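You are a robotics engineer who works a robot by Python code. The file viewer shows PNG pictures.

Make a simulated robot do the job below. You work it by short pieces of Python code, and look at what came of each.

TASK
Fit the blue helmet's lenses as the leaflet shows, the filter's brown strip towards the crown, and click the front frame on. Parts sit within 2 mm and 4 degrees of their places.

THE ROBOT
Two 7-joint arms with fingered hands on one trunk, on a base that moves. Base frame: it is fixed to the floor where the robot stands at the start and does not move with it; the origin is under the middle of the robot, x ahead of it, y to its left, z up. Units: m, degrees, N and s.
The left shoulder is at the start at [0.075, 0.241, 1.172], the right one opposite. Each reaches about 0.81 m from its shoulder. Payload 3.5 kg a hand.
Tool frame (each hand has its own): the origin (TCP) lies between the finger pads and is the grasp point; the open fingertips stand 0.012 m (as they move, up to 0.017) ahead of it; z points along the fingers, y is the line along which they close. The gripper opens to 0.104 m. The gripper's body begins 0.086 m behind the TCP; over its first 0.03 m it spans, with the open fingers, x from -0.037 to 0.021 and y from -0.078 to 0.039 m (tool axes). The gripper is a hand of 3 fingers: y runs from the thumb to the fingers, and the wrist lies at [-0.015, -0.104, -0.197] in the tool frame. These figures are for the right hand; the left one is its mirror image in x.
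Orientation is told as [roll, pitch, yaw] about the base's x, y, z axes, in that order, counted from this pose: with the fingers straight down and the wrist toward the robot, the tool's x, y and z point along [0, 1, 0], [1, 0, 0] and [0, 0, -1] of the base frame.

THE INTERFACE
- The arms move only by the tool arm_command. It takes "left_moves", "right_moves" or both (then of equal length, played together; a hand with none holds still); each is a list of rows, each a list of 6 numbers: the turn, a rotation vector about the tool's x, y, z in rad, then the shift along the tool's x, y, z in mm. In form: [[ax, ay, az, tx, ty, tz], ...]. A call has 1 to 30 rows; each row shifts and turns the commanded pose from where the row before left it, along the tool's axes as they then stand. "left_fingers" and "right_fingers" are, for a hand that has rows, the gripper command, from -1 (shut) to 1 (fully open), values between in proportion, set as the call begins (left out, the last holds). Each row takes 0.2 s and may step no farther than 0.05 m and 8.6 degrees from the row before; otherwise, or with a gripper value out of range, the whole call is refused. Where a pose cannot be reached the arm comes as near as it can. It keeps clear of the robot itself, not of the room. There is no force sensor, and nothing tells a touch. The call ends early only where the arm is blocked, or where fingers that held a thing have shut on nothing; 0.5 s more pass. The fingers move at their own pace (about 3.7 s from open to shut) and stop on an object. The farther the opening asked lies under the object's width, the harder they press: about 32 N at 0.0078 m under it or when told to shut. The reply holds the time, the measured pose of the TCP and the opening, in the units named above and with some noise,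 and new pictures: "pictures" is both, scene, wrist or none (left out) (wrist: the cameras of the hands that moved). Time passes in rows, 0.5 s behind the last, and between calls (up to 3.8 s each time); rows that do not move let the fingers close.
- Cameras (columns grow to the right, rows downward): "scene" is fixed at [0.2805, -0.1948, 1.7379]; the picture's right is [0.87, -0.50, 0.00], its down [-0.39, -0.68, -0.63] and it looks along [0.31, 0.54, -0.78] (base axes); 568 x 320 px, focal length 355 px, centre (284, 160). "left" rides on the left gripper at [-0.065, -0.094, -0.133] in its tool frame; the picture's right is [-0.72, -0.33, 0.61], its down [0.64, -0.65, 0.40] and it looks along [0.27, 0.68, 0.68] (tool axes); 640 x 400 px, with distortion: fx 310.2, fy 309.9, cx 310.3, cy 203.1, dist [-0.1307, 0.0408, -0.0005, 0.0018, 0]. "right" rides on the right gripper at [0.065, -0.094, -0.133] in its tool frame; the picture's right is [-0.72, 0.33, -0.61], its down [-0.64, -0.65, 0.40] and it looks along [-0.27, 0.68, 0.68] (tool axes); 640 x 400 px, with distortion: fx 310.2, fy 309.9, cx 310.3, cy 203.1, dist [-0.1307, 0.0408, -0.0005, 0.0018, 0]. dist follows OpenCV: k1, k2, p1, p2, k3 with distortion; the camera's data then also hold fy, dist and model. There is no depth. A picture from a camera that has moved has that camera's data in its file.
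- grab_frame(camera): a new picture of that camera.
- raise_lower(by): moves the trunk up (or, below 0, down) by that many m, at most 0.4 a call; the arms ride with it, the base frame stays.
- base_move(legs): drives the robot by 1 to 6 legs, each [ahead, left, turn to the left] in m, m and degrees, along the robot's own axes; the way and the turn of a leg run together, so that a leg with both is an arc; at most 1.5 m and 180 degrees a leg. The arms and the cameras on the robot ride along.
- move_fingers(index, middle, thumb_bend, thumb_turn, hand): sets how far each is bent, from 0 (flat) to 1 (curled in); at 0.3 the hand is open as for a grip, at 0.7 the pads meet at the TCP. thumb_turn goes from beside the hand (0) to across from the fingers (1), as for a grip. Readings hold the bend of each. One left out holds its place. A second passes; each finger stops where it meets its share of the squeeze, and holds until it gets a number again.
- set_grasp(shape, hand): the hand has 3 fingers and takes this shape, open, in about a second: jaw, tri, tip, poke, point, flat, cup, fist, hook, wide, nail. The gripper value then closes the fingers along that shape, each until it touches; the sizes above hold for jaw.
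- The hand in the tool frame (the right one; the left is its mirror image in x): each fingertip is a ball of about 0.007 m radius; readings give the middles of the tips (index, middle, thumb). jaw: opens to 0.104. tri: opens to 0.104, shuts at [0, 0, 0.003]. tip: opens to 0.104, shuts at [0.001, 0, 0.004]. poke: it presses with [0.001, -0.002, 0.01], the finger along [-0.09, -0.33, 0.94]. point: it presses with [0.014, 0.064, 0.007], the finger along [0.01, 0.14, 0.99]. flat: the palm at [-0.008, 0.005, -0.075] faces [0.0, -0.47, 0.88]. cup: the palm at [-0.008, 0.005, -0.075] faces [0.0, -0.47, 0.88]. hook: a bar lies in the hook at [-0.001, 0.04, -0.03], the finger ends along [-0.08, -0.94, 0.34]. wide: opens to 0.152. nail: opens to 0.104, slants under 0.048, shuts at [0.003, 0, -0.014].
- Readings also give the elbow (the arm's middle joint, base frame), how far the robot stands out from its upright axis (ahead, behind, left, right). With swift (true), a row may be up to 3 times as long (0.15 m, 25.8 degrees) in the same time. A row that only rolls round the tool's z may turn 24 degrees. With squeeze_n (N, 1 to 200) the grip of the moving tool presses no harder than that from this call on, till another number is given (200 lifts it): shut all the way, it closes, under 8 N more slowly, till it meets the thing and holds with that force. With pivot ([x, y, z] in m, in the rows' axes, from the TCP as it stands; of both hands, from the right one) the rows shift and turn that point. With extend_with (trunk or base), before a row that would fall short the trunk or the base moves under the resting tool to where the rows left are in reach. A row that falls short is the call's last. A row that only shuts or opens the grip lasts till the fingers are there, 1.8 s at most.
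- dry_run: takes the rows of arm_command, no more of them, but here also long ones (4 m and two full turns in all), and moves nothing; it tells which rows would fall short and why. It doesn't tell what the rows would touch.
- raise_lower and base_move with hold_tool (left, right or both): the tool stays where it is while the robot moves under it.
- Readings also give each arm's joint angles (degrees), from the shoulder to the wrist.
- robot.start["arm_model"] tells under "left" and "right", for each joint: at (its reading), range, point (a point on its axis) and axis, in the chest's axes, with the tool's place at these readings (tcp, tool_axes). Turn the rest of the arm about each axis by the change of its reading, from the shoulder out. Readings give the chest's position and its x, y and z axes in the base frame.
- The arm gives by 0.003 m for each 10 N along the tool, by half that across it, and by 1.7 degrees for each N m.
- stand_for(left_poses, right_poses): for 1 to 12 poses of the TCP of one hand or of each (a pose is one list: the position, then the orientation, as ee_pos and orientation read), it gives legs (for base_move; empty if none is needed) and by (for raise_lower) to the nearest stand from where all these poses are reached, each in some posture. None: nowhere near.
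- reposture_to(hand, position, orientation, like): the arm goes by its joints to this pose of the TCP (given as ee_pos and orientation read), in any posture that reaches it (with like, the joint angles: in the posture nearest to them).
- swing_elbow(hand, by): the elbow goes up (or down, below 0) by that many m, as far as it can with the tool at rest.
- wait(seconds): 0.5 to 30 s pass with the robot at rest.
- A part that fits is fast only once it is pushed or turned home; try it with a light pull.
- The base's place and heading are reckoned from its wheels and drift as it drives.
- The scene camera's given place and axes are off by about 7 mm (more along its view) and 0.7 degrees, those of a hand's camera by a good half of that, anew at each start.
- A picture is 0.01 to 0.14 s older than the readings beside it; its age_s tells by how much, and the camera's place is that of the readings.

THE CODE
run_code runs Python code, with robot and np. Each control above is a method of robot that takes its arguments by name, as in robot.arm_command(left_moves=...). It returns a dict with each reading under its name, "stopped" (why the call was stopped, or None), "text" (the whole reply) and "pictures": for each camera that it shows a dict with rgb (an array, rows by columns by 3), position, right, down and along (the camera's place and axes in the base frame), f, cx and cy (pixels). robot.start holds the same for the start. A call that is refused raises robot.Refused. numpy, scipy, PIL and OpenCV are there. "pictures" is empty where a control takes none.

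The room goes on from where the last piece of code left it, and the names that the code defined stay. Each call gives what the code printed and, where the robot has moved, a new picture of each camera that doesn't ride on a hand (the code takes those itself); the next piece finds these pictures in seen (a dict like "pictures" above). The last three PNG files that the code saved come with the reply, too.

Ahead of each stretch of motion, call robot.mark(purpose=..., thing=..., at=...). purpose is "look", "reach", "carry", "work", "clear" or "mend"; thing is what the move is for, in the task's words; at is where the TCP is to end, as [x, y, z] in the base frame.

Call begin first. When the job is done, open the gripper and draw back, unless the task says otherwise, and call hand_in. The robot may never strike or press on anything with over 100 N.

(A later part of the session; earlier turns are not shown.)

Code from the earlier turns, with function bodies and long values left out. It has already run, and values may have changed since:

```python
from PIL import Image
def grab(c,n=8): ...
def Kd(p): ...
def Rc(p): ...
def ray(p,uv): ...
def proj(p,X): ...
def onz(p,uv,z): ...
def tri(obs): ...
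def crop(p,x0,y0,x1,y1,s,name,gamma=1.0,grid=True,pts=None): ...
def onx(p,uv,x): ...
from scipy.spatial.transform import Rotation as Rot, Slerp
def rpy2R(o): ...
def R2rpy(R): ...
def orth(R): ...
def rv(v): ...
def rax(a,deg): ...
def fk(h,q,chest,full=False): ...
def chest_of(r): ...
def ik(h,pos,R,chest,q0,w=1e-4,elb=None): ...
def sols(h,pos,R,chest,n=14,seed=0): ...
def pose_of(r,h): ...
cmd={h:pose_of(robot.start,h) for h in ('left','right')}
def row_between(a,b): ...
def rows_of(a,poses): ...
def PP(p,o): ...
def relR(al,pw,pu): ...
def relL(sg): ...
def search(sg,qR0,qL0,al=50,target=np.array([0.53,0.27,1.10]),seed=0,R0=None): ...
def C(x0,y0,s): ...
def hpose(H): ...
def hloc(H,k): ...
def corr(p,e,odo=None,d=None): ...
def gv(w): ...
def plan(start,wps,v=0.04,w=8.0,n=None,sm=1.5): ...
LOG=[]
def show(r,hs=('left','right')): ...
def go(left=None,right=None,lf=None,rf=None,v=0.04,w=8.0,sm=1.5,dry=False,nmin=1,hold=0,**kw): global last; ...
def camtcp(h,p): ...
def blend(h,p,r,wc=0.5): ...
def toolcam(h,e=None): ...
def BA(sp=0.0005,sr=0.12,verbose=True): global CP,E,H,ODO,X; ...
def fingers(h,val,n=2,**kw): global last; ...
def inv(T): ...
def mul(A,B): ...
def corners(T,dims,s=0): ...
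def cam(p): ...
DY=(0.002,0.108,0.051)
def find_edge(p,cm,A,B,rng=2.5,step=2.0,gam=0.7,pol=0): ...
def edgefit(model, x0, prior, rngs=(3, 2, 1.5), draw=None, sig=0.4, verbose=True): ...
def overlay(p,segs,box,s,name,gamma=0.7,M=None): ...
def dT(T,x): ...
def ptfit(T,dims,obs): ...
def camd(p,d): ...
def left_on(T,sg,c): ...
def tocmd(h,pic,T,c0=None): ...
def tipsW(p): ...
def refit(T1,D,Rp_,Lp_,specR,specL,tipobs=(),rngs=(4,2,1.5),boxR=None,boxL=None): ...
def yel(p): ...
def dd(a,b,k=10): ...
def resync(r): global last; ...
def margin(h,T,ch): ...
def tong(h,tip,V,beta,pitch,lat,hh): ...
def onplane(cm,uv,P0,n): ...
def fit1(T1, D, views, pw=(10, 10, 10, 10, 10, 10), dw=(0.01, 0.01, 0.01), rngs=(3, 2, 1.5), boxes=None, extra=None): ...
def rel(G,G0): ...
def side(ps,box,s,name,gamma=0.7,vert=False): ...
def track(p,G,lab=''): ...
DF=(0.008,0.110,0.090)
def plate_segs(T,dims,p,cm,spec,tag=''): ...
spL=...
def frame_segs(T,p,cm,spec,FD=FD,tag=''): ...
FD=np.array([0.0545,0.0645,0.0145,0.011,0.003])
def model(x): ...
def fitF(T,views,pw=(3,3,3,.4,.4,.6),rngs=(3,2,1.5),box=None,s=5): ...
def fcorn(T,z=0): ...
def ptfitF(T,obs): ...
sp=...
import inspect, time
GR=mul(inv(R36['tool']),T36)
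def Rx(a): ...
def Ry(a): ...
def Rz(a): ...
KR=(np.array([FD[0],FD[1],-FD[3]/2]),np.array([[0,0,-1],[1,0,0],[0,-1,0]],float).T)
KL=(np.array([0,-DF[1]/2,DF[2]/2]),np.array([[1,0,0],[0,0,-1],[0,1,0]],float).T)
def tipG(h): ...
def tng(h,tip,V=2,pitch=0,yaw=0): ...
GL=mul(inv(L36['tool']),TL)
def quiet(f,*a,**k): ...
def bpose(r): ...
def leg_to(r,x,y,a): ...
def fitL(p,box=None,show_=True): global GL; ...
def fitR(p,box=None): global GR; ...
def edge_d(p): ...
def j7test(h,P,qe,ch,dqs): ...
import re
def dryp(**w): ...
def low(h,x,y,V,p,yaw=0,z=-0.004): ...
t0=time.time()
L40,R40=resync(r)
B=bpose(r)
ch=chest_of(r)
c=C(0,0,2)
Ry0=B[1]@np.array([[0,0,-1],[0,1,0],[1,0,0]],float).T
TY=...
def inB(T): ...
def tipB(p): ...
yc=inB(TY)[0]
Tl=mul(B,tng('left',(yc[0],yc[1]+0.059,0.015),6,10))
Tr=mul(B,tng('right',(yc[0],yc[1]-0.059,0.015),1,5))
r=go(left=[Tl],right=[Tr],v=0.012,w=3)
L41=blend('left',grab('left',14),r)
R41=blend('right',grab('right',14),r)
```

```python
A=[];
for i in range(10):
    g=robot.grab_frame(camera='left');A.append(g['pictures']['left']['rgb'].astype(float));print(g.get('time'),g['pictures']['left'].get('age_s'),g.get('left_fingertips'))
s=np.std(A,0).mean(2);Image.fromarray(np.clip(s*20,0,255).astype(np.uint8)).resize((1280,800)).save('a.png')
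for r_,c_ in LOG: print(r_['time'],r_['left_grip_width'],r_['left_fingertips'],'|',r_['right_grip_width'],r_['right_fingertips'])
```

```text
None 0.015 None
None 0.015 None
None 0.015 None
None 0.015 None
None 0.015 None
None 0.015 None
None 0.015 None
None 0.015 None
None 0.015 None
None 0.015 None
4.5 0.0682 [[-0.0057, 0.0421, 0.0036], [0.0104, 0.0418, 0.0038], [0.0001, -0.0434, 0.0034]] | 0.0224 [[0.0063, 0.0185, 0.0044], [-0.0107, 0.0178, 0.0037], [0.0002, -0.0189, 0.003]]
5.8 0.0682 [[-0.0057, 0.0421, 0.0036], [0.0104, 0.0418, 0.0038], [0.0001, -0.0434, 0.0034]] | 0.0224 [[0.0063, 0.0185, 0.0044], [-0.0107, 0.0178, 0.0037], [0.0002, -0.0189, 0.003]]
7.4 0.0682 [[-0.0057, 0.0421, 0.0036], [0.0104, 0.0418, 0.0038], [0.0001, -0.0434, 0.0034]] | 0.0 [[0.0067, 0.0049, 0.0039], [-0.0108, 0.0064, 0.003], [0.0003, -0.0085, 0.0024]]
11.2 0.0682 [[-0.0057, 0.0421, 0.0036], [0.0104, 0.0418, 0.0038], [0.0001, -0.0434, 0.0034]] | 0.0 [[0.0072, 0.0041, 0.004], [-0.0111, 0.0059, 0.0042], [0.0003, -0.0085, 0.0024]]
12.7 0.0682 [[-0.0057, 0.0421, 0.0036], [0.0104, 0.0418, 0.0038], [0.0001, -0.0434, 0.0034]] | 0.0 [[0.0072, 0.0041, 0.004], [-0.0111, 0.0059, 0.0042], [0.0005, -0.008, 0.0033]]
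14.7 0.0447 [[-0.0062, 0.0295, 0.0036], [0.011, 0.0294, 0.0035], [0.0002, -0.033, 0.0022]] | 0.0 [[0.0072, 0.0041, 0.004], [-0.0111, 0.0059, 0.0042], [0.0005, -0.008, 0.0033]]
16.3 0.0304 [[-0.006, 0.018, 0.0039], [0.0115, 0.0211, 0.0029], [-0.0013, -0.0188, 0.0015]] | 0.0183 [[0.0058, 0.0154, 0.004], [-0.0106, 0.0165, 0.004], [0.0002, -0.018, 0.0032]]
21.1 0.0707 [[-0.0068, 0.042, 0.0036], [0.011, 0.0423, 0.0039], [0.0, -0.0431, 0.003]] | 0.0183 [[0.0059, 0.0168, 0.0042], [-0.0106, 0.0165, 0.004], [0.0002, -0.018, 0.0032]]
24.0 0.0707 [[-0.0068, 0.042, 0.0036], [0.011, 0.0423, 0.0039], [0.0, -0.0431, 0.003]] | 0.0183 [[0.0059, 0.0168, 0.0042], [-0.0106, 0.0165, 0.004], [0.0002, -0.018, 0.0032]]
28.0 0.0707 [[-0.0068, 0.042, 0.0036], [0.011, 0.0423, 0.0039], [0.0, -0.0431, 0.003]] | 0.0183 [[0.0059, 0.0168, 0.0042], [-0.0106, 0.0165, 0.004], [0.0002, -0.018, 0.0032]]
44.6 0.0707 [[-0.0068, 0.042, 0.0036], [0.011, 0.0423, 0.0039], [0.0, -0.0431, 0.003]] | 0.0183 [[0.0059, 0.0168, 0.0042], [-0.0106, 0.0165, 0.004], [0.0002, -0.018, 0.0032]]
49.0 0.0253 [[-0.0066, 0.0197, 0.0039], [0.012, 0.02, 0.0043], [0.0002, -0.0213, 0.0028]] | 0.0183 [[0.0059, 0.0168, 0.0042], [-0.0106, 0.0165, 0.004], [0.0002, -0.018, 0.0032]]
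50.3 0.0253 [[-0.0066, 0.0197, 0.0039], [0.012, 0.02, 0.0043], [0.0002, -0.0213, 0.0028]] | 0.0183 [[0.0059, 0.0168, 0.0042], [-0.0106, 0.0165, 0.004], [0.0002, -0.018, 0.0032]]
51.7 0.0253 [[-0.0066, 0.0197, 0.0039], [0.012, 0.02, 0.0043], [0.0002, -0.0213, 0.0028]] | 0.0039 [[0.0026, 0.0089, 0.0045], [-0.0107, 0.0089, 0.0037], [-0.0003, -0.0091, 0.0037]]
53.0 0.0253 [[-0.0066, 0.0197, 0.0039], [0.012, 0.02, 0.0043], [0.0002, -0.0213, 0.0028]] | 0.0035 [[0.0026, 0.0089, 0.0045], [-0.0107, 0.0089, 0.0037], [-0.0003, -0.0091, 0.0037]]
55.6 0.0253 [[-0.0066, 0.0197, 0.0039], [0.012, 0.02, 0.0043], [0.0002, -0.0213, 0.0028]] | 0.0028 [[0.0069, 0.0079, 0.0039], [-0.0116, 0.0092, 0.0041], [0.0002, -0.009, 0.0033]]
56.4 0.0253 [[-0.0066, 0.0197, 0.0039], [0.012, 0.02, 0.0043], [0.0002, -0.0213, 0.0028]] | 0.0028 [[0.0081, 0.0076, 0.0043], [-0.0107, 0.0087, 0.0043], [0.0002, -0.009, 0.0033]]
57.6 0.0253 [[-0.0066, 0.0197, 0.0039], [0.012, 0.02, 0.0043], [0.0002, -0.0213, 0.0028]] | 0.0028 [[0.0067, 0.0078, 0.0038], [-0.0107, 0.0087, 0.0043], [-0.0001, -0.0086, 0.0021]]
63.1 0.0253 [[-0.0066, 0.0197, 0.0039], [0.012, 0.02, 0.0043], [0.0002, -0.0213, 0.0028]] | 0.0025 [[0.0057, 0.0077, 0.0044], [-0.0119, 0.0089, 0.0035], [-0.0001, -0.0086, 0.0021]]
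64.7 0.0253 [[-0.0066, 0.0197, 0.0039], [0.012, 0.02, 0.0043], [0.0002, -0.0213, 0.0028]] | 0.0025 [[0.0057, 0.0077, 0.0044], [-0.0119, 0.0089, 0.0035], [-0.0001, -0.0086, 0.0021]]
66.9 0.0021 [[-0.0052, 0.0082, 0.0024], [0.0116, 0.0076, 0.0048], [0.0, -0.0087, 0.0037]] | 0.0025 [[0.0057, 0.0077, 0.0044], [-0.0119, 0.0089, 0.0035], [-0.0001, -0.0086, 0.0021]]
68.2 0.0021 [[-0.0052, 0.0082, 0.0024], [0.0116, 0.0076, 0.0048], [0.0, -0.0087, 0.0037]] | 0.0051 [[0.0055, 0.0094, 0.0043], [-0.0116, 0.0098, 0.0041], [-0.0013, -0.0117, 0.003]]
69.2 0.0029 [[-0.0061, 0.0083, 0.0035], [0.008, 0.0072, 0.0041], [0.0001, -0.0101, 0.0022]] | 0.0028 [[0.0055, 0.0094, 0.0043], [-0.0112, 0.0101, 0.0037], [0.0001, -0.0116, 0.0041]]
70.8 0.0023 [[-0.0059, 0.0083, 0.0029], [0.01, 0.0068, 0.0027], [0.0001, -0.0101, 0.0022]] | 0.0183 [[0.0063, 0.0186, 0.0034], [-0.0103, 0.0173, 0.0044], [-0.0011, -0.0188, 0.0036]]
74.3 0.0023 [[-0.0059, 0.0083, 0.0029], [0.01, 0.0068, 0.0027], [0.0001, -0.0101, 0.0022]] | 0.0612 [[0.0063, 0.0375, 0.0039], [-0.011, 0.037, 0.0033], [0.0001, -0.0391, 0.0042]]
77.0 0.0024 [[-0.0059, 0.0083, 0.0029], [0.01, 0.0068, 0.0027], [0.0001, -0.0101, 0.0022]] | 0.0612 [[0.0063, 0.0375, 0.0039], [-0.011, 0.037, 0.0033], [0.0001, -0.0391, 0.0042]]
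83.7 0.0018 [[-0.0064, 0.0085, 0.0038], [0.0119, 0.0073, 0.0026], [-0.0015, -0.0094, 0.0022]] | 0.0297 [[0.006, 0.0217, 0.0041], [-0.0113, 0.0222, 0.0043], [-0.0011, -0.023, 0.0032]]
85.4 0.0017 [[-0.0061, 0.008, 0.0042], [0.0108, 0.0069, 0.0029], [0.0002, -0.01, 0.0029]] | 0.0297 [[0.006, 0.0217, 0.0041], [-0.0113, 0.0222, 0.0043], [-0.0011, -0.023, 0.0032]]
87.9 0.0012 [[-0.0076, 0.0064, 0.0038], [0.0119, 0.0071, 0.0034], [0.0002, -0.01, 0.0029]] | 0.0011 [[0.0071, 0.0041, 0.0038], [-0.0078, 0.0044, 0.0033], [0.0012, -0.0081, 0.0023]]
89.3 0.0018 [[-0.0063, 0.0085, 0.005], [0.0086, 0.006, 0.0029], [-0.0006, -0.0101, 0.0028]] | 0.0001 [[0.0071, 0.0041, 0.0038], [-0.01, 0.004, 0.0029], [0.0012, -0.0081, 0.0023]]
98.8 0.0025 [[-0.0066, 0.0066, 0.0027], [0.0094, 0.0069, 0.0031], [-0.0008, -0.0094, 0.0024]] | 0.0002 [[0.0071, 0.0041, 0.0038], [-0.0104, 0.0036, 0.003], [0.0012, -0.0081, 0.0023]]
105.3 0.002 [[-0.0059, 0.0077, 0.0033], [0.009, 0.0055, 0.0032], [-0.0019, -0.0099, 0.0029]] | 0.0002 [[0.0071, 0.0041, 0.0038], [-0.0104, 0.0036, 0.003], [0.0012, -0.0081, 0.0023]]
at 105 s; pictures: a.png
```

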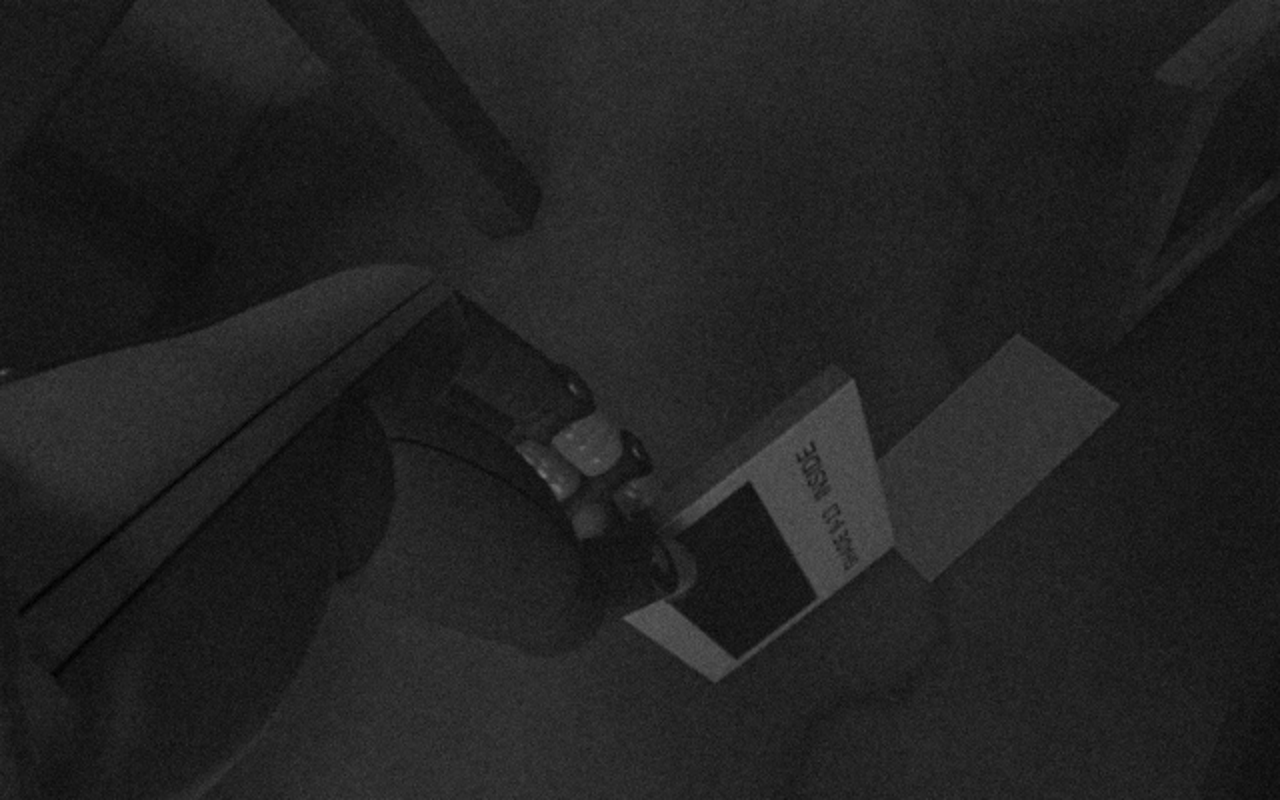

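```python
for i in range(8):
    r=robot.wait(seconds=0.5);last=r;print(r['time'],r['left_fingertips'],end=' ');p=blend('left',grab('left',4),r);fitL(p)
```

```text
105.8 [[-0.0059, 0.0077, 0.0033], [0.009, 0.0055, 0.0032], [-0.0019, -0.0099, 0.0029]] filter change [0.09 0.11 0.07 0.15 0.31 0.19] tip [-0.0429  0.0083  0.1184] pads [[7.4, 47.5, -18.6], [7.5, 43.9, -33.2], [-9.4, 46.6, -25.3]]
106.3 [[-0.0059, 0.0077, 0.0033], [0.009, 0.0055, 0.0032], [-0.0019, -0.0099, 0.0029]] filter change [ 0.11 -0.1  -0.29  0.14  0.52 -0.13] tip [-0.0423  0.0086  0.1185] pads [[7.3, 47.6, -18.4], [7.6, 44.0, -33.0], [-9.4, 46.6, -25.2]]
106.8 [[-0.0059, 0.0077, 0.0033], [0.009, 0.0055, 0.0032], [-0.0019, -0.0099, 0.0029]] filter change [-0.    0.03  0.01 -0.    0.01  0.02] tip [-0.0423  0.0086  0.1185] pads [[7.3, 47.6, -18.4], [7.6, 43.9, -33.0], [-9.4, 46.6, -25.2]]
107.3 [[-0.0059, 0.0077, 0.0033], [0.009, 0.0055, 0.0032], [-0.0019, -0.0099, 0.0029]] filter change [ 0.   -0.02 -0.    0.   -0.   -0.01] tip [-0.0423  0.0086  0.1185] pads [[7.3, 47.6, -18.4], [7.6, 44.0, -33.0], [-9.4, 46.6, -25.2]]
107.9 [[-0.0059, 0.0077, 0.0033], [0.009, 0.0055, 0.0032], [-0.0019, -0.0099, 0.0029]] filter change [0.   0.   0.   0.   0.01 0.  ] tip [-0.0423  0.0086  0.1185] pads [[7.3, 47.6, -18.4], [7.6, 44.0, -33.0], [-9.4, 46.6, -25.2]]
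108.4 [[-0.0059, 0.0077, 0.0033], [0.009, 0.0055, 0.0032], [-0.0019, -0.0099, 0.0029]] filter change [-0.05 -0.14 -0.19  0.   -0.61  0.3 ] tip [-0.0422  0.0084  0.1186] pads [[7.4, 47.7, -18.3], [7.6, 44.1, -32.9], [-9.3, 46.8, -24.9]]
108.9 [[-0.0059, 0.0077, 0.0033], [0.009, 0.0055, 0.0032], [-0.0019, -0.0099, 0.0029]] filter change [-0.    0.    0.   -0.01 -0.    0.  ] tip [-0.0422  0.0084  0.1186] pads [[7.4, 47.7, -18.3], [7.6, 44.1, -32.9], [-9.3, 46.8, -24.9]]
109.4 [[-0.0059, 0.0077, 0.0033], [0.009, 0.0055, 0.0032], [-0.0019, -0.0099, 0.0029]] filter change [ 0.   -0.   -0.    0.01 -0.01 -0.01] tip [-0.0422  0.0083  0.1186] pads [[7.4, 47.7, -18.3], [7.5, 44.1, -32.9], [-9.4, 46.8, -24.9]]
at 109 s; pictures: scene
```

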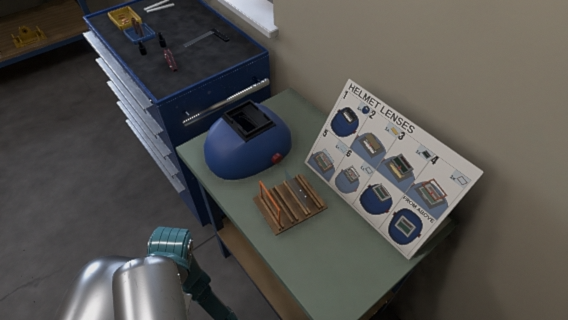

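```python
def look(n=12):
    return blend('left',grab('left',n),last),blend('right',grab('right',n),last)
spYL=[('top',0.45,0.95),('right',0.08,0.92),('bot',0.05,0.95),('left',0.05,0.28)]
spYR=[('top',0.05,0.9),('right',0.72,0.95),('bot',0.05,0.95),('left',0.08,0.92)]
spFR=[('top',0.68,0.97,1),('top',0.68,0.97,-1),('right',0.03,0.3,-1)]
spRL=[('to','F',0.05,0.95),('bo','F',0.05,0.95),('to','L',0.05,0.6),('ti','F',0.05,0.95)]
def tongfit(Lp,Rp,floor=True,rngs=(4,3,2,1.5),draw=True,pw=3):
    global TY,GL,GR
    quiet(fitL,Lp);quiet(fitR,Rp)
    T1=mul(Lp['tool'],GL);T2=mul(Rp['tool'],GR)
    def parts(x):
        cr=camd(Rp,x[6:12]);c0=cam(Rp)
        D=mul((cr['position'],np.c_[cr['right'],cr['down'],cr['along']]),inv((c0['position'],np.c_[c0['right'],c0['down'],c0['along']])))
        return dT(TY,x[:6]),dT(T1,x[12:18]),mul(D,dT(T2,x[18:24])),cr
    def model(x):
        a,b,c_,cr=parts(x);cl=cam(Lp)
        return plate_segs(a,DY,Lp,cl,spYL,'yL')+plate_segs(a,DY,Rp,cr,spYR,'yR')+plate_segs(b,DF,Lp,cl,spL,'fL')+plate_segs(b,DF,Rp,cr,spFR,'fR')+frame_segs(c_,Rp,cr,sp,FD,'R')+frame_segs(c_,Lp,cl,spRL,FD,'L')
    def pr(x):
        o=[x[:6]/pw,x[6:9]/1.5,x[9:12]/.3,x[12:15]/1,x[15:18]/.6,x[18:21]/1,x[21:24]/.6]
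        if floor: o.append(np.degrees(dT(TY,x[:6])[1][:2,0])/0.2)
        return np.concatenate(o)
    x,sd,M=edgefit(model,np.zeros(24),pr,rngs,verbose=False);a,b,c_,cr=parts(x)
    if draw:
        overlay(Rp,model(x),(0,0,260,260),4,'a.png',gamma=0.6,M=M);overlay(Lp,model(x),(380,60,640,340),4,'b.png',gamma=0.6,M=M)
    TY=a;print('cam',x[6:12].round(1),'lens',inB(a))
    Yf=(a[0],a[1]@np.array([[0,0,-1],[0,1,0],[1,0,0]],float))
    o={}
    for h,T in (('left',mul(b,KL)),('right',mul(c_,KR))):
        X=mul(inv(Yf),T);o[h]=T;print(h,'tip in lens frame',(X[0]*1e3).round(1),Rot.from_matrix(X[1]).as_euler('xyz',degrees=True).round(1))
    return o
L42,R42=look();c=C(0,0,2)
TY=ptfit(TY,DY,[(L42,1,c(1017,333),-1),(L42,2,c(1120,405),-1),(L42,3,c(930,583),-1),(R42,0,c(143,153),-1),(R42,1,c(339,338),-1),(R42,2,c(258,428),-1),(R42,3,c(29,233),-1)])
o=tongfit(L42,R42)
```

```text
pt [ 0.4 -0.4  1.   0.1  0.3  0.2] [-0.6 -0.7 -0.8 -0.2 -0.9 -0.8 -0.8  0.6  1.5  1.5 -1.2 -0.1 -0.7  0.6]
cam [-0.6  0.7  1.1 -0.1 -0.2  0. ] lens (array([0.2955, 0.0354, 0.001 ]), array([-0.1, -0.1,  0.1]))
left tip in lens frame [-3.1 55.6 15.3] [ 4.5 11.7 -0.8]
right tip in lens frame [ -3.  -58.1  14.2] [-0.5  5.2  0. ]
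at 109 s; pictures: a.png, b.png
```

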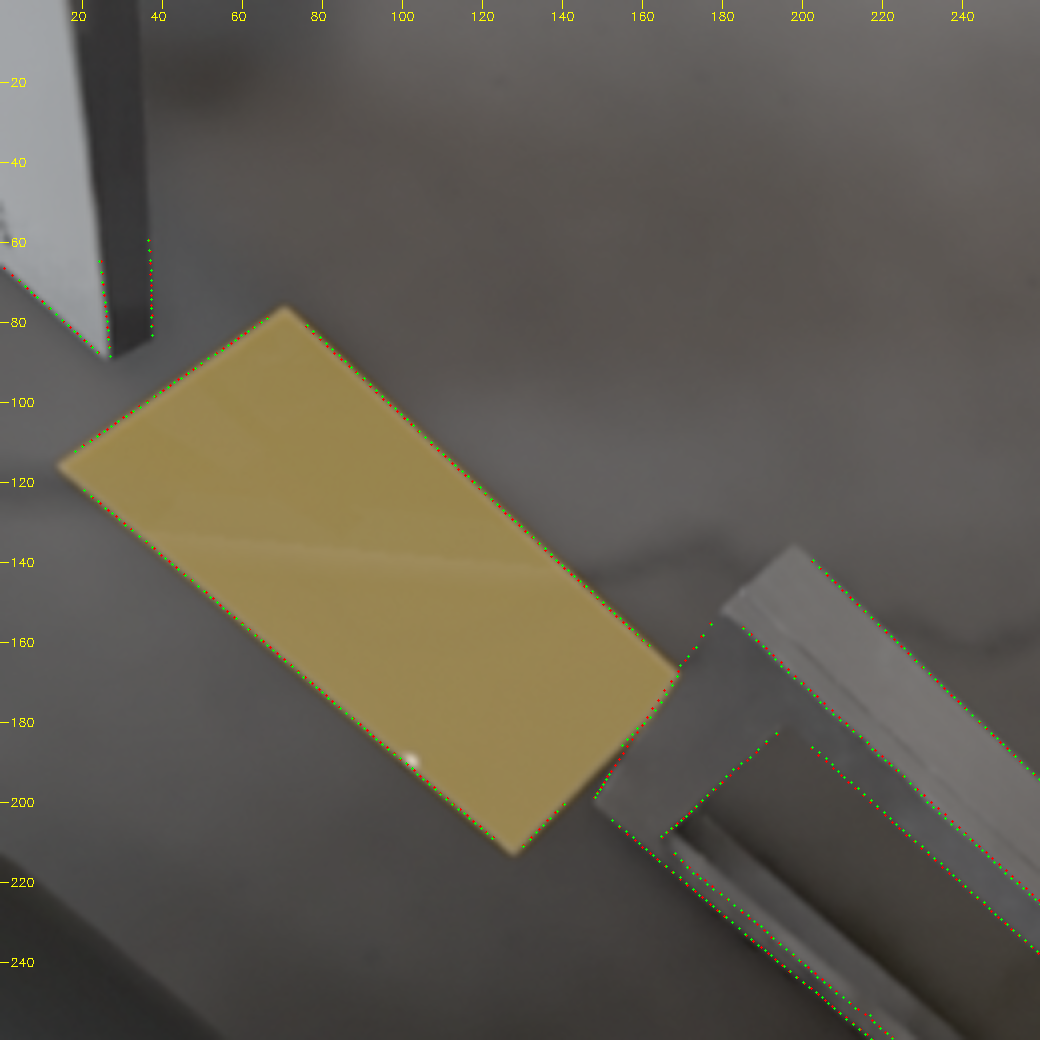

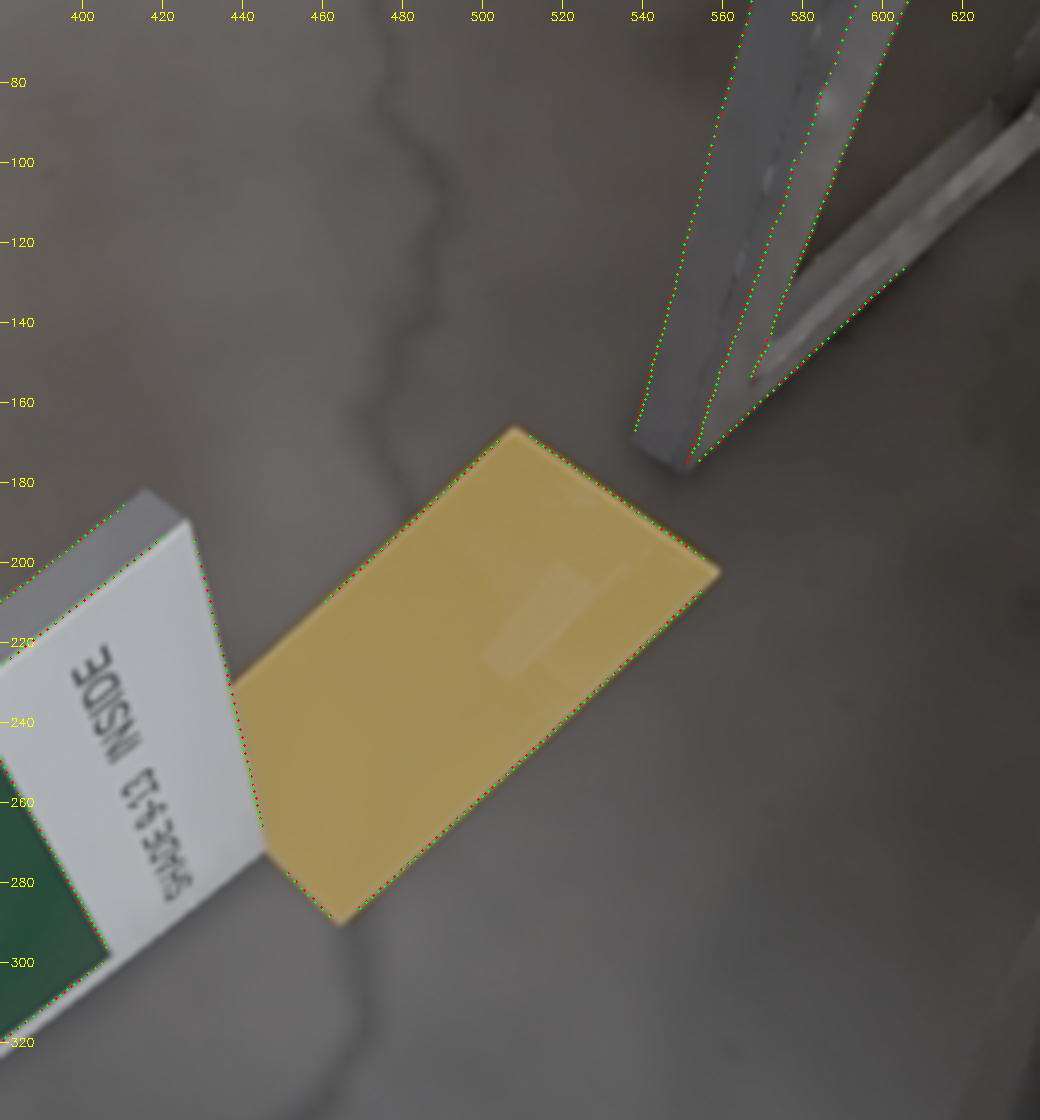

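```python
def tipdes(h,x,y,z,V,p,yaw=0,c0=None):
    s=1 if h=='right' else -1;c0=yc if c0 is None else c0
    return mul(B,(np.array([c0[0]+x/1e3,c0[1]+y/1e3,z/1e3]),Rz(yaw)@Ry(p)@Rx(-s*V)))
def tipcmd(h,Td,o): return mul(mul(Td,inv(o[h])),cmd[h])
yc=inB(TY)[0]
wl=[tipcmd('left',tipdes('left',-1,59.5,6,8.5,11),o),tipcmd('left',tipdes('left',-1,59,0.6,8.5,11),o)+(0.0015,)]
wr=[tipcmd('right',tipdes('right',-1,-57.5,5,1,5),o),tipcmd('right',tipdes('right',-1,-57,0.3,1,5),o)+(0.0015,)]
print(margin('left',wl[-1],ch),margin('right',wr[-1],ch))
robot.mark(purpose='mend',thing='yellow inner lens on the floor',at=wl[-1][0].tolist())
r=go(left=wl,right=wr,v=0.004,w=1.5)
if r: L43,R43=look();fitL(L43);fitR(R43);o=tongfit(L43,R43)
```

```text
0.00290762184370863 0.0047104227552629
8 rows t 111.4 stopped None
  left [0.2834 0.1365 0.1131] [-7.7, 11.0, -42.3] err mm [-0.5 -1.   0.5] deg [-0.   0.   0.1] w 0.0018 q [24.8, -1.7, -11.8, 22.4, -23.2, 7.6, 28.9] 
    tips [[-0.0059, 0.0077, 0.0033], [0.009, 0.0055, 0.0032], [-0.0019, -0.0099, 0.0029]] bend [0.7, 0.71, 0.68, 1.0]
  right [ 0.1338 -0.0678  0.1226] [-6.1, 20.7, -33.7] err mm [-0.6  0.6  0.5] deg [0.4 0.2 0.2] w 0.0002 q [28.6, -4.0, -51.1, 27.7, -38.3, -30.2, 81.9] 
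    tips [[0.0073, 0.0041, 0.003], [-0.0104, 0.0036, 0.003], [0.0012, -0.0081, 0.0023]] bend [0.71, 0.71, 0.68, 1.0]
filter change [ 0.02  0.01  0.1  -0.13 -0.12  0.01] tip [-0.0424  0.0083  0.1185] pads [[7.4, 47.7, -18.3], [7.5, 44.1, -32.9], [-9.4, 46.8, -24.9]]
frame change [-0.09  0.11 -0.03  0.02 -0.03 -0.03] tip [0.0953 0.0283 0.1086]
cam [-0.5  1.   0.9 -0.1 -0.2 -0.1] lens (array([0.2954, 0.0357, 0.0015]), array([-0.1, -0.1,  0.2]))
left tip in lens frame [-1.  58.6  0.6] [ 8.2 11.  -0.5]
right tip in lens frame [ -1.5 -57.2  -1. ] [-0.8  5.2 -0. ]
at 111 s; pictures: scene, a.png, b.png
```

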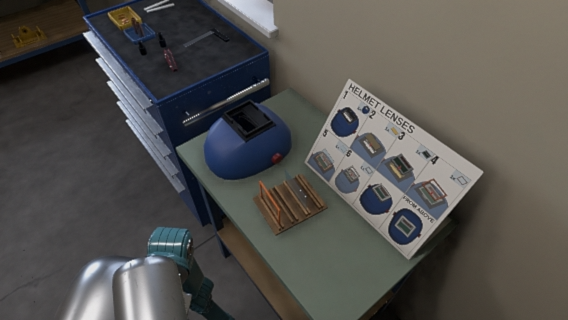

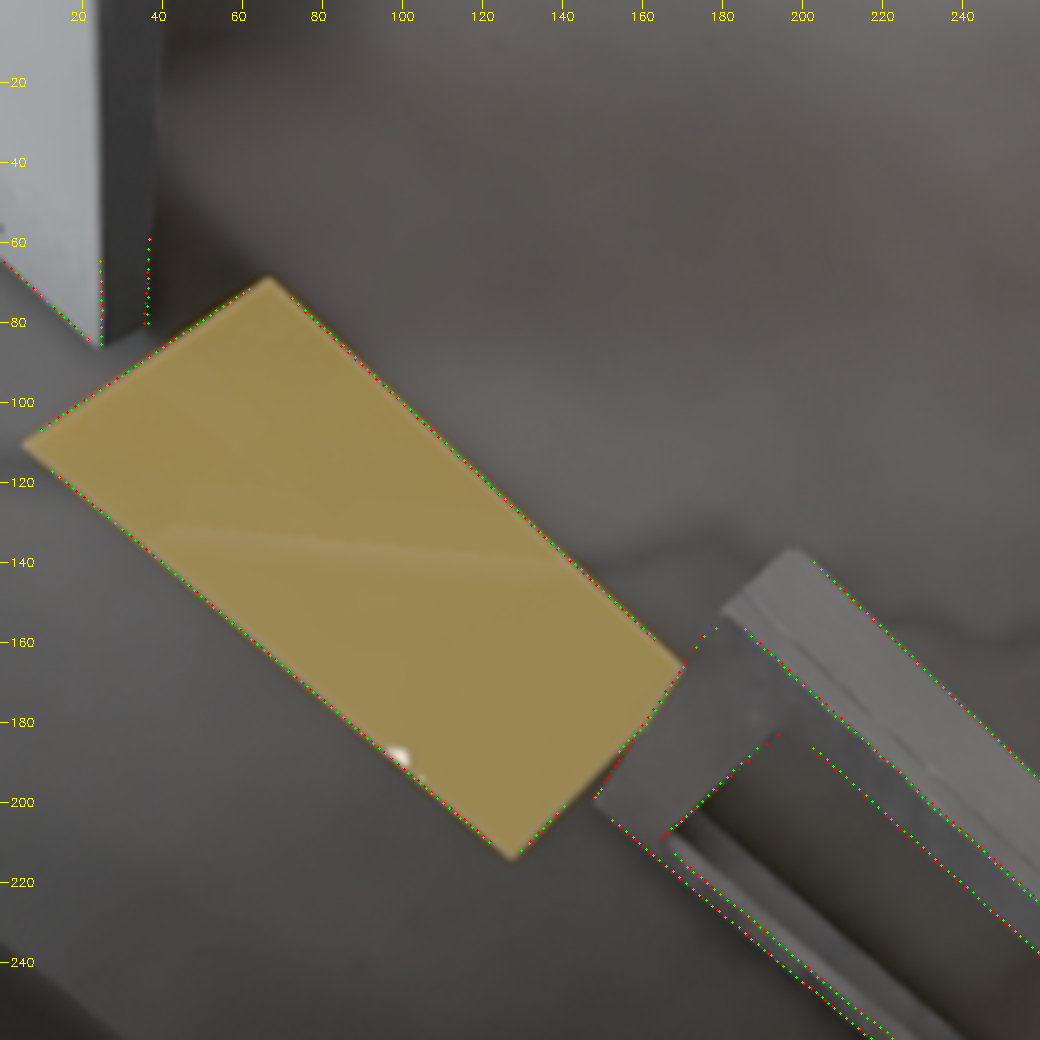

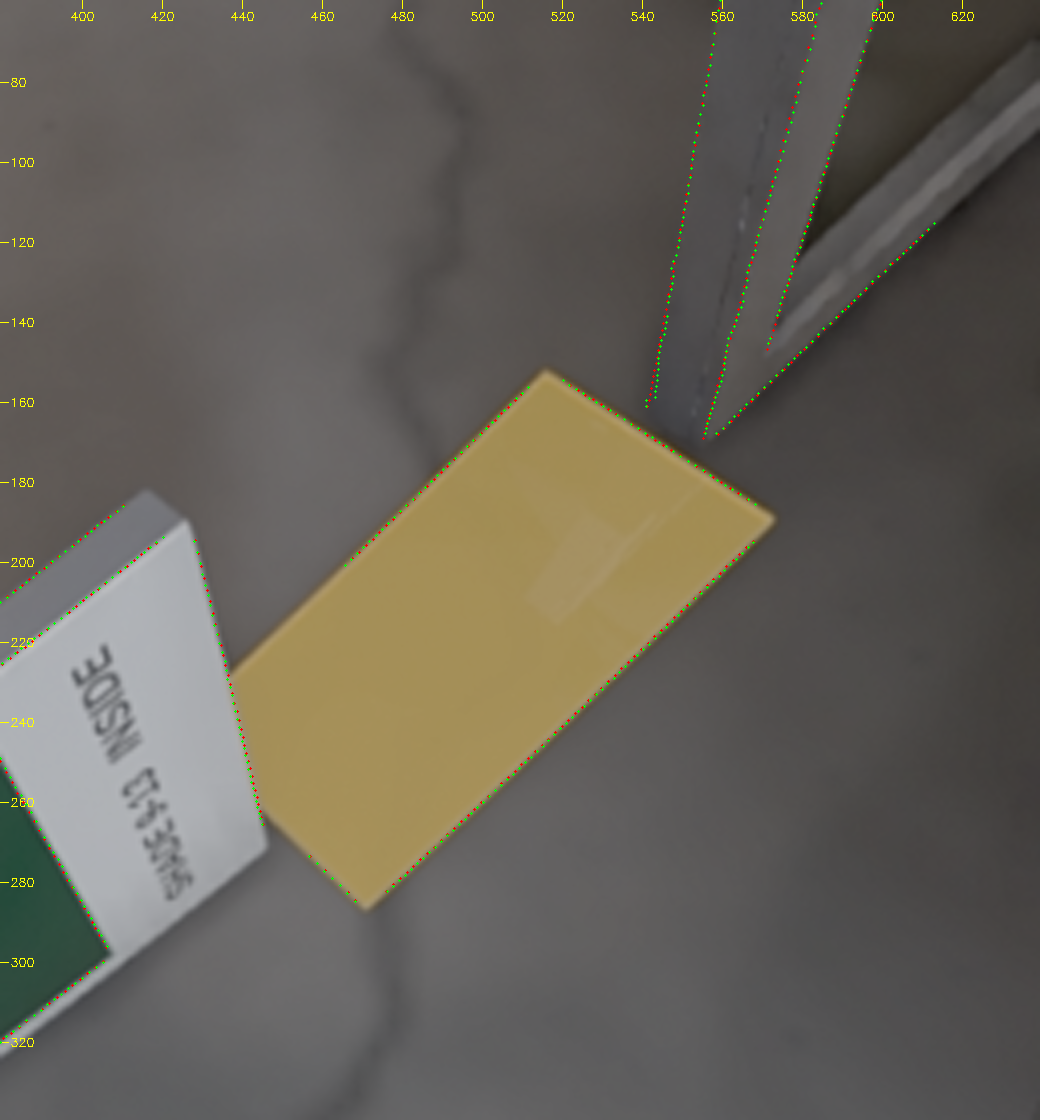

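```python
def sh(h,x,y,z,T=None):
    T=cmd[h] if T is None else T
    return (T[0]+B[1]@np.array([x,y,z])/1e3,T[1])
GLs,GRs=GL,GR
robot.mark(purpose='mend',thing='yellow inner lens on the floor',at=sh('left',0.5,-7.6,-1.1)[0].tolist())
r=go(left=[sh('left',0.5,-3,-1.1),sh('left',0.5,-7.6,-1.1)],right=[sh('right',1,6.2,0)],v=0.002)
if r: L44,R44=look();fitL(L44);fitR(R44);o=tongfit(L44,R44)
```

```text
6 rows t 112.8 stopped None
  left [0.2815 0.1306 0.1114] [-7.7, 11.0, -42.2] err mm [ 1.4 -0.3 -0.1] deg [-0.   0.   0.2] w 0.0018 q [26.6, -2.8, -12.0, 18.7, -14.7, 9.0, 20.2] 
    tips [[-0.0059, 0.0077, 0.0033], [0.009, 0.0055, 0.0032], [-0.0014, -0.011, 0.003]] bend [0.7, 0.71, 0.68, 1.0]
  right [ 0.1379 -0.0637  0.1224] [-6.2, 20.7, -33.7] err mm [-0.8  0.   0.3] deg [0.3 0.2 0.2] w 0.0002 q [31.5, -4.6, -61.0, 24.6, -32.9, -31.1, 87.2] 
    tips [[0.0073, 0.0041, 0.003], [-0.0104, 0.0036, 0.003], [0.0012, -0.0081, 0.0023]] bend [0.71, 0.71, 0.68, 1.0]
filter change [-0.33 -0.4  -1.55  1.7  -0.16 -0.19] tip [-0.039   0.0072  0.1194] pads [[7.5, 47.6, -18.2], [7.6, 43.6, -32.7], [-10.3, 46.2, -25.3]]
frame change [-0.83  0.5   0.29  0.32  0.1   1.17] tip [0.0933 0.0283 0.1105]
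cam [-0.9  1.6  1.1 -0.  -0.1 -0.1] lens (array([0.295 , 0.0358, 0.0013]), array([-0. , -0.1,  0.2]))
left tip in lens frame [-0.5 54.8 -1.8] [10.  11.3 -0.6]
right tip in lens frame [ -0.3 -54.3  -3.4] [-2.3  5.4 -0.1]
at 113 s; pictures: scene, a.png, b.png
```

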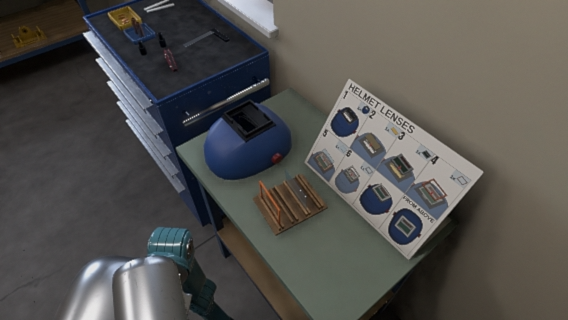

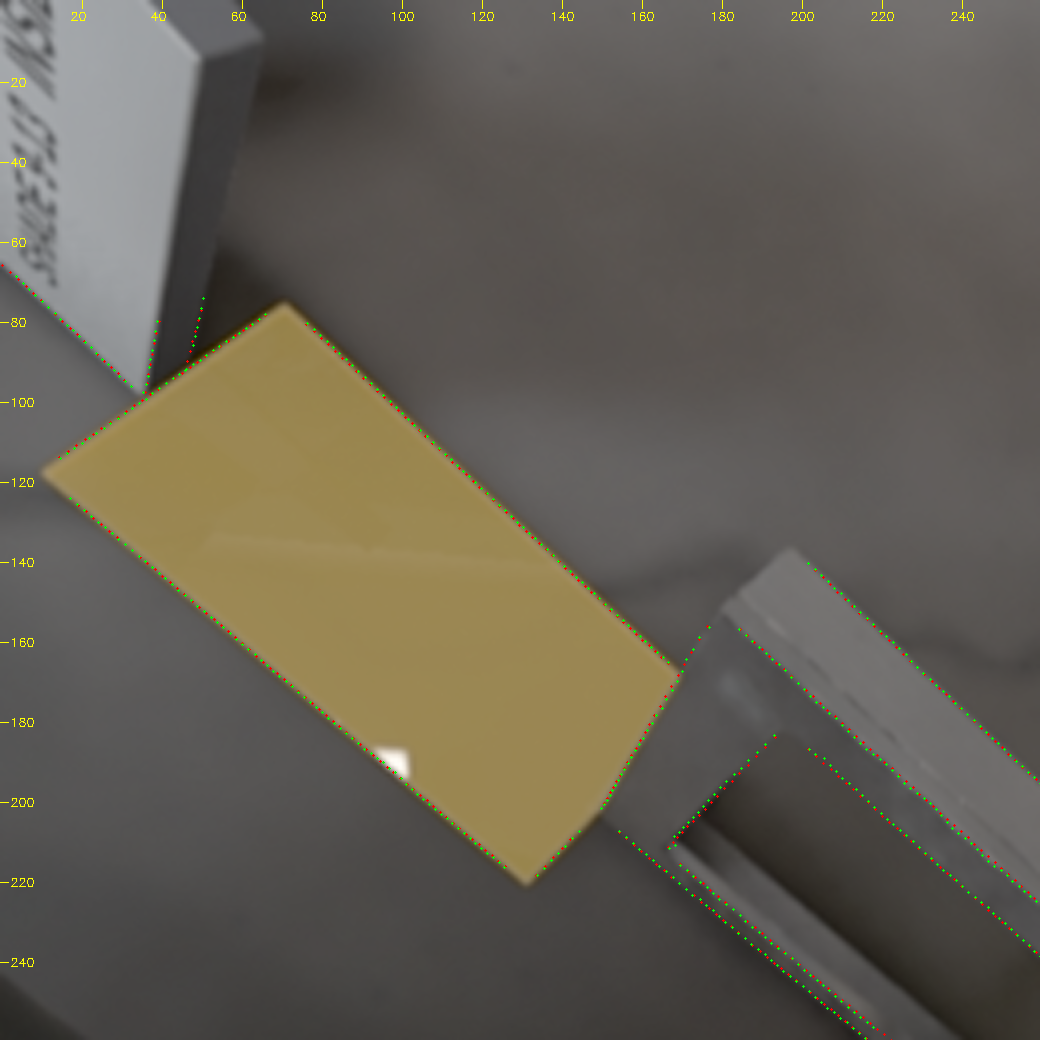

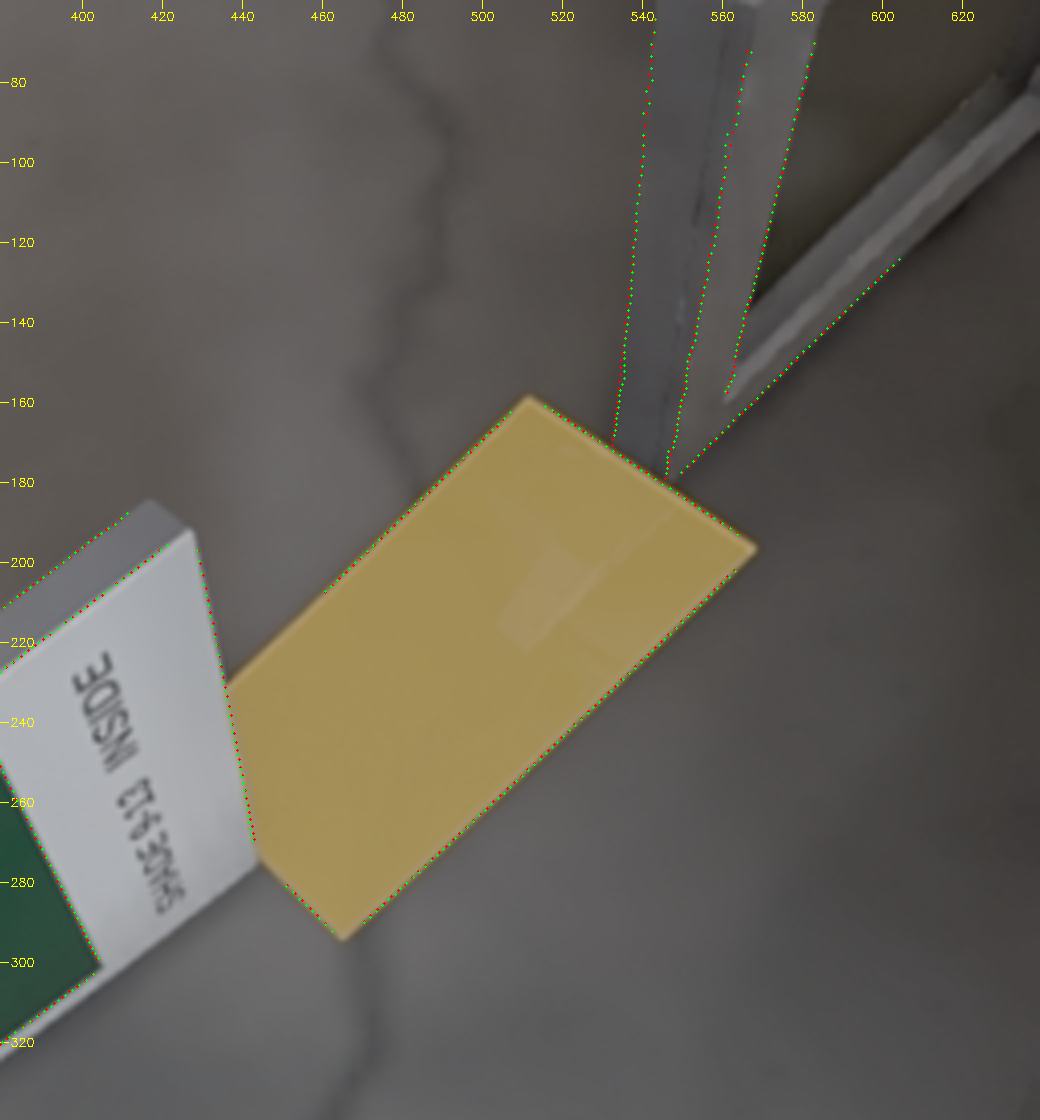

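```python
def tipmove(h,o,x,y,z,dV=0,dp=0,dyaw=0):
    s=1 if h=='right' else -1;T=o[h]
    R=B[1]@Rz(dyaw)@Ry(dp)@B[1].T@T[1]@Rx(-s*dV)
    return tipcmd(h,(T[0]+B[1]@np.array([x,y,z])/1e3,R),o)
wl=[tipmove('left',o,0,-1,15,-6)];wr=[tipmove('right',o,0,1,15,-1.5)]
print(margin('left',wl[-1],ch),margin('right',wr[-1],ch))
robot.mark(purpose='mend',thing='yellow inner lens',at=wl[-1][0].tolist())
r=go(left=wl,right=wr,v=0.002,nmin=9)
if r: L45,R45=look();fitL(L45);fitR(R45);TY=(TY[0]+[0,0,0.015],TY[1]);o=tongfit(L45,R45,floor=False)
```

```text
0.005952255083262692 0.01743713574022432
9 rows t 114.9 stopped None
  left [0.2847 0.1392 0.1197] [-13.4, 10.2, -42.1] err mm [-0.4 -1.2 -0.9] deg [ 0.2 -0.1  0.2] w 0.0018 q [23.7, 5.6, -31.9, 28.3, -11.1, 8.0, 40.7] 
    tips [[-0.0059, 0.0077, 0.0033], [0.009, 0.0055, 0.0032], [-0.0014, -0.011, 0.003]] bend [0.7, 0.71, 0.68, 1.0]
  right [ 0.1356 -0.0662  0.1355] [-4.8, 20.3, -33.8] err mm [-1.7 -0.7  0.5] deg [-0.1 -0.  -0.2] w 0.0002 q [29.1, 2.8, -64.7, 39.9, -25.4, -36.8, 83.5] 
    tips [[0.0055, 0.0053, 0.0026], [-0.0104, 0.0036, 0.003], [0.0002, -0.0079, 0.0023]] bend [0.71, 0.71, 0.68, 1.0]
filter change [ 0.33  0.28  1.22 -1.34  0.01  0.27] tip [-0.0417  0.0082  0.1188] pads [[7.4, 47.8, -18.3], [7.4, 44.1, -32.9], [-10.4, 46.6, -25.5]]
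frame change [ 0.44  0.05 -0.68 -0.12  0.38 -0.7 ] tip [0.0943 0.0294 0.1099]
cam [ 0.9  1.6  0.7 -0.1  0.1  0.1] lens (array([0.2955, 0.0343, 0.0106]), array([0.2, 7.2, 0.5]))
left tip in lens frame [-1.2 52.4  3.9] [ 2.5  3.8 -0.8]
right tip in lens frame [  1.9 -52.4   3.9] [-0.2 -2.3 -1.4]
at 115 s; pictures: scene, a.png, b.png
```

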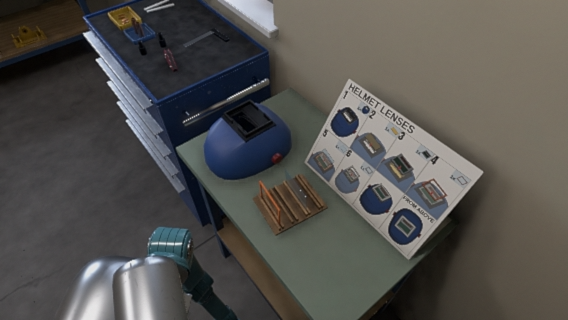

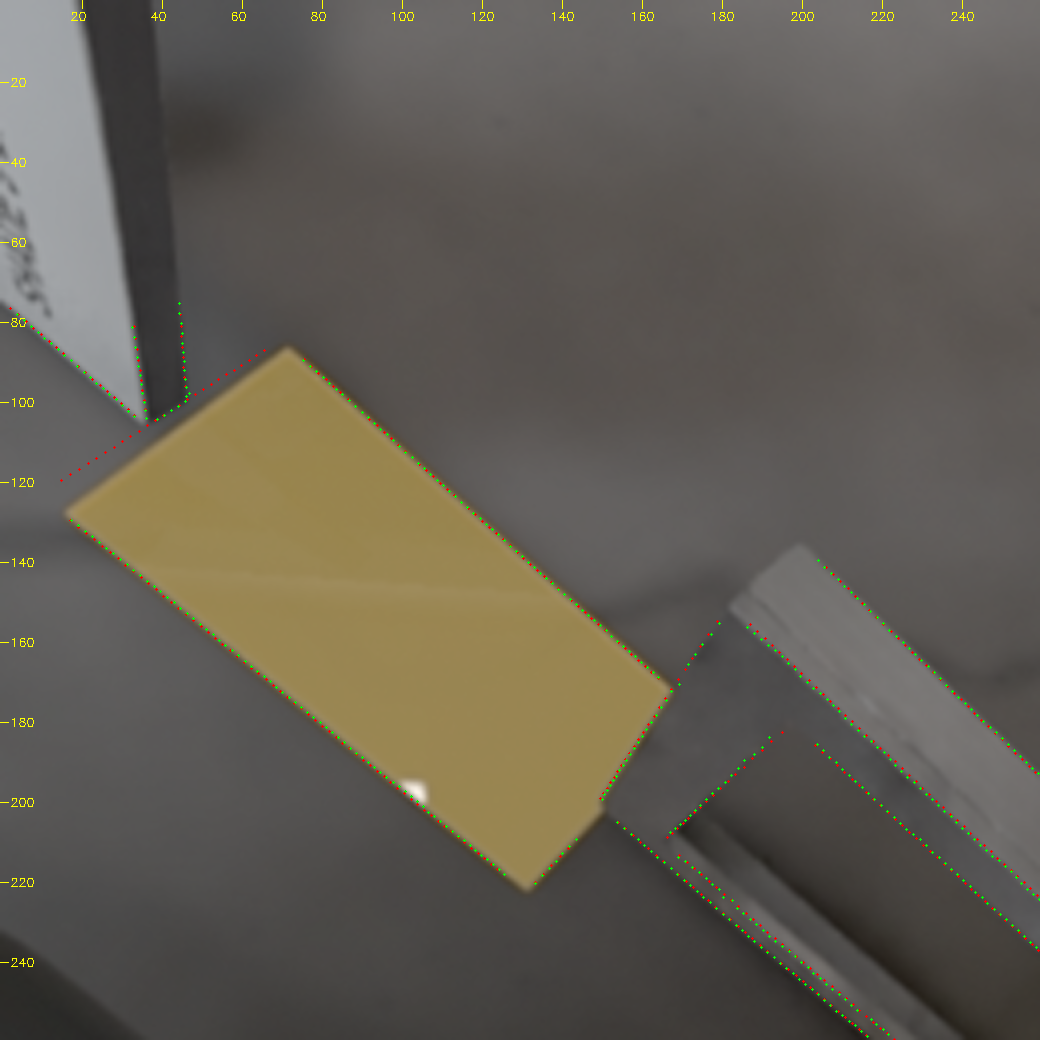

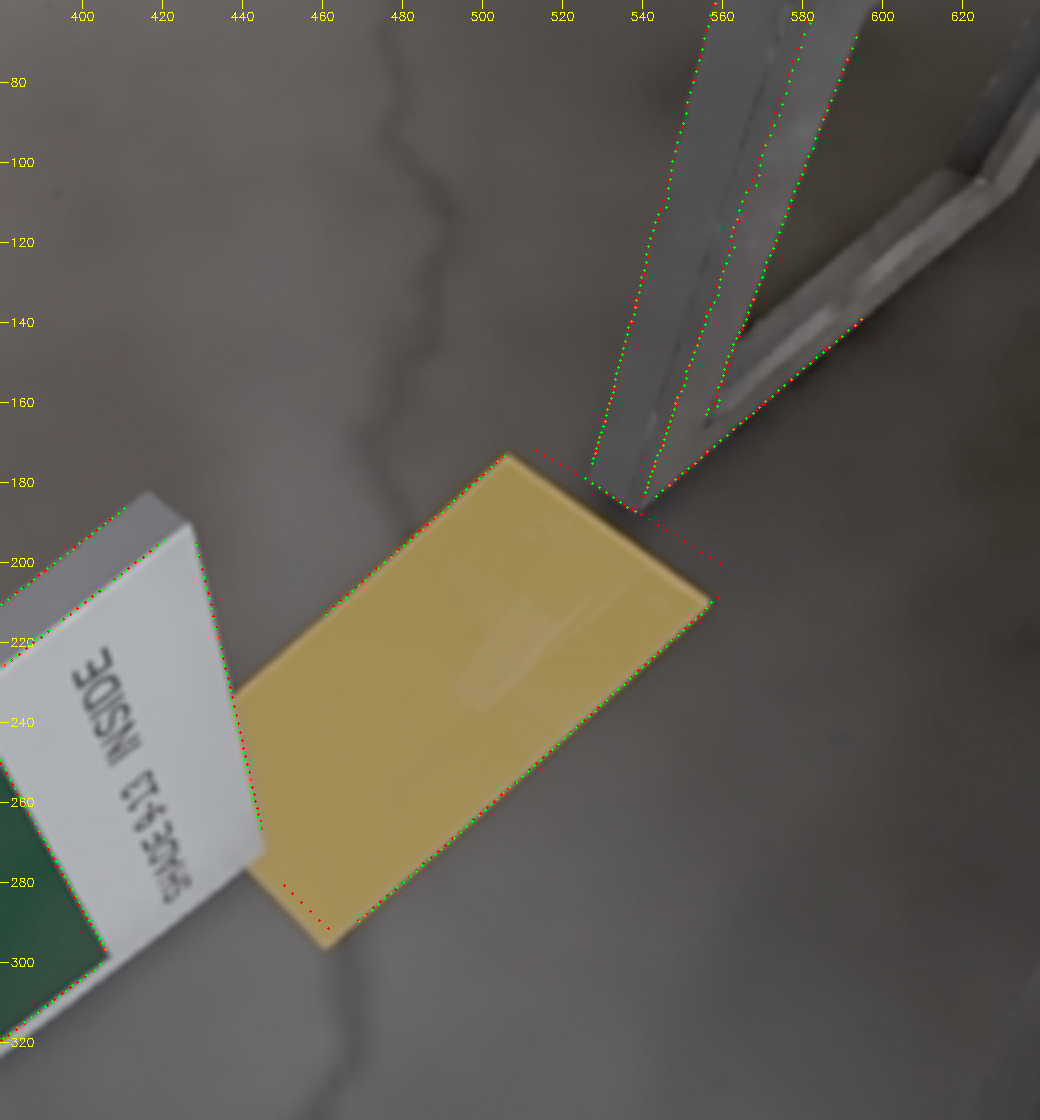

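```python
TY=(B[0]+B[1]@np.array([0.295,0.0358,0.0013]),Rz(0.2)@Ry0);o=tongfit(L45,R45,draw=False)
def zoom(ps,pts,hw,s,name,gamma=0.55):
    ims=[]
    for p,X in zip(ps,pts):
        u,v=proj(cam(p),X)[0];x0=int(np.clip(u-hw,0,640-2*hw));y0=int(np.clip(v-hw,0,400-2*hw));crop(p,x0,y0,x0+2*hw,y0+2*hw,s,'t.png',gamma);ims.append(np.array(Image.open('t.png')))
    import os;os.remove('t.png');Image.fromarray(np.hstack(ims)).save(name)
eL=TY[0]+TY[1][:,1]*0.054;eR=TY[0]-TY[1][:,1]*0.054
zoom([R43,R44,R45],[eL]*3,22,10,'a.png');zoom([L43,L44,L45],[eR]*3,22,10,'b.png')
```

```text
cam [ 0.1  1.6  1.6 -0.   0.1  0.2] lens (array([0.2966, 0.0356, 0.0015]), array([-0.1, -0.1,  0.6]))
left tip in lens frame [-1.7 51.1 13.7] [ 2.6 11.  -0.9]
right tip in lens frame [  1.1 -52.9  12.2] [ 0.1  4.9 -1.2]
at 115 s; pictures: a.png, b.png
```

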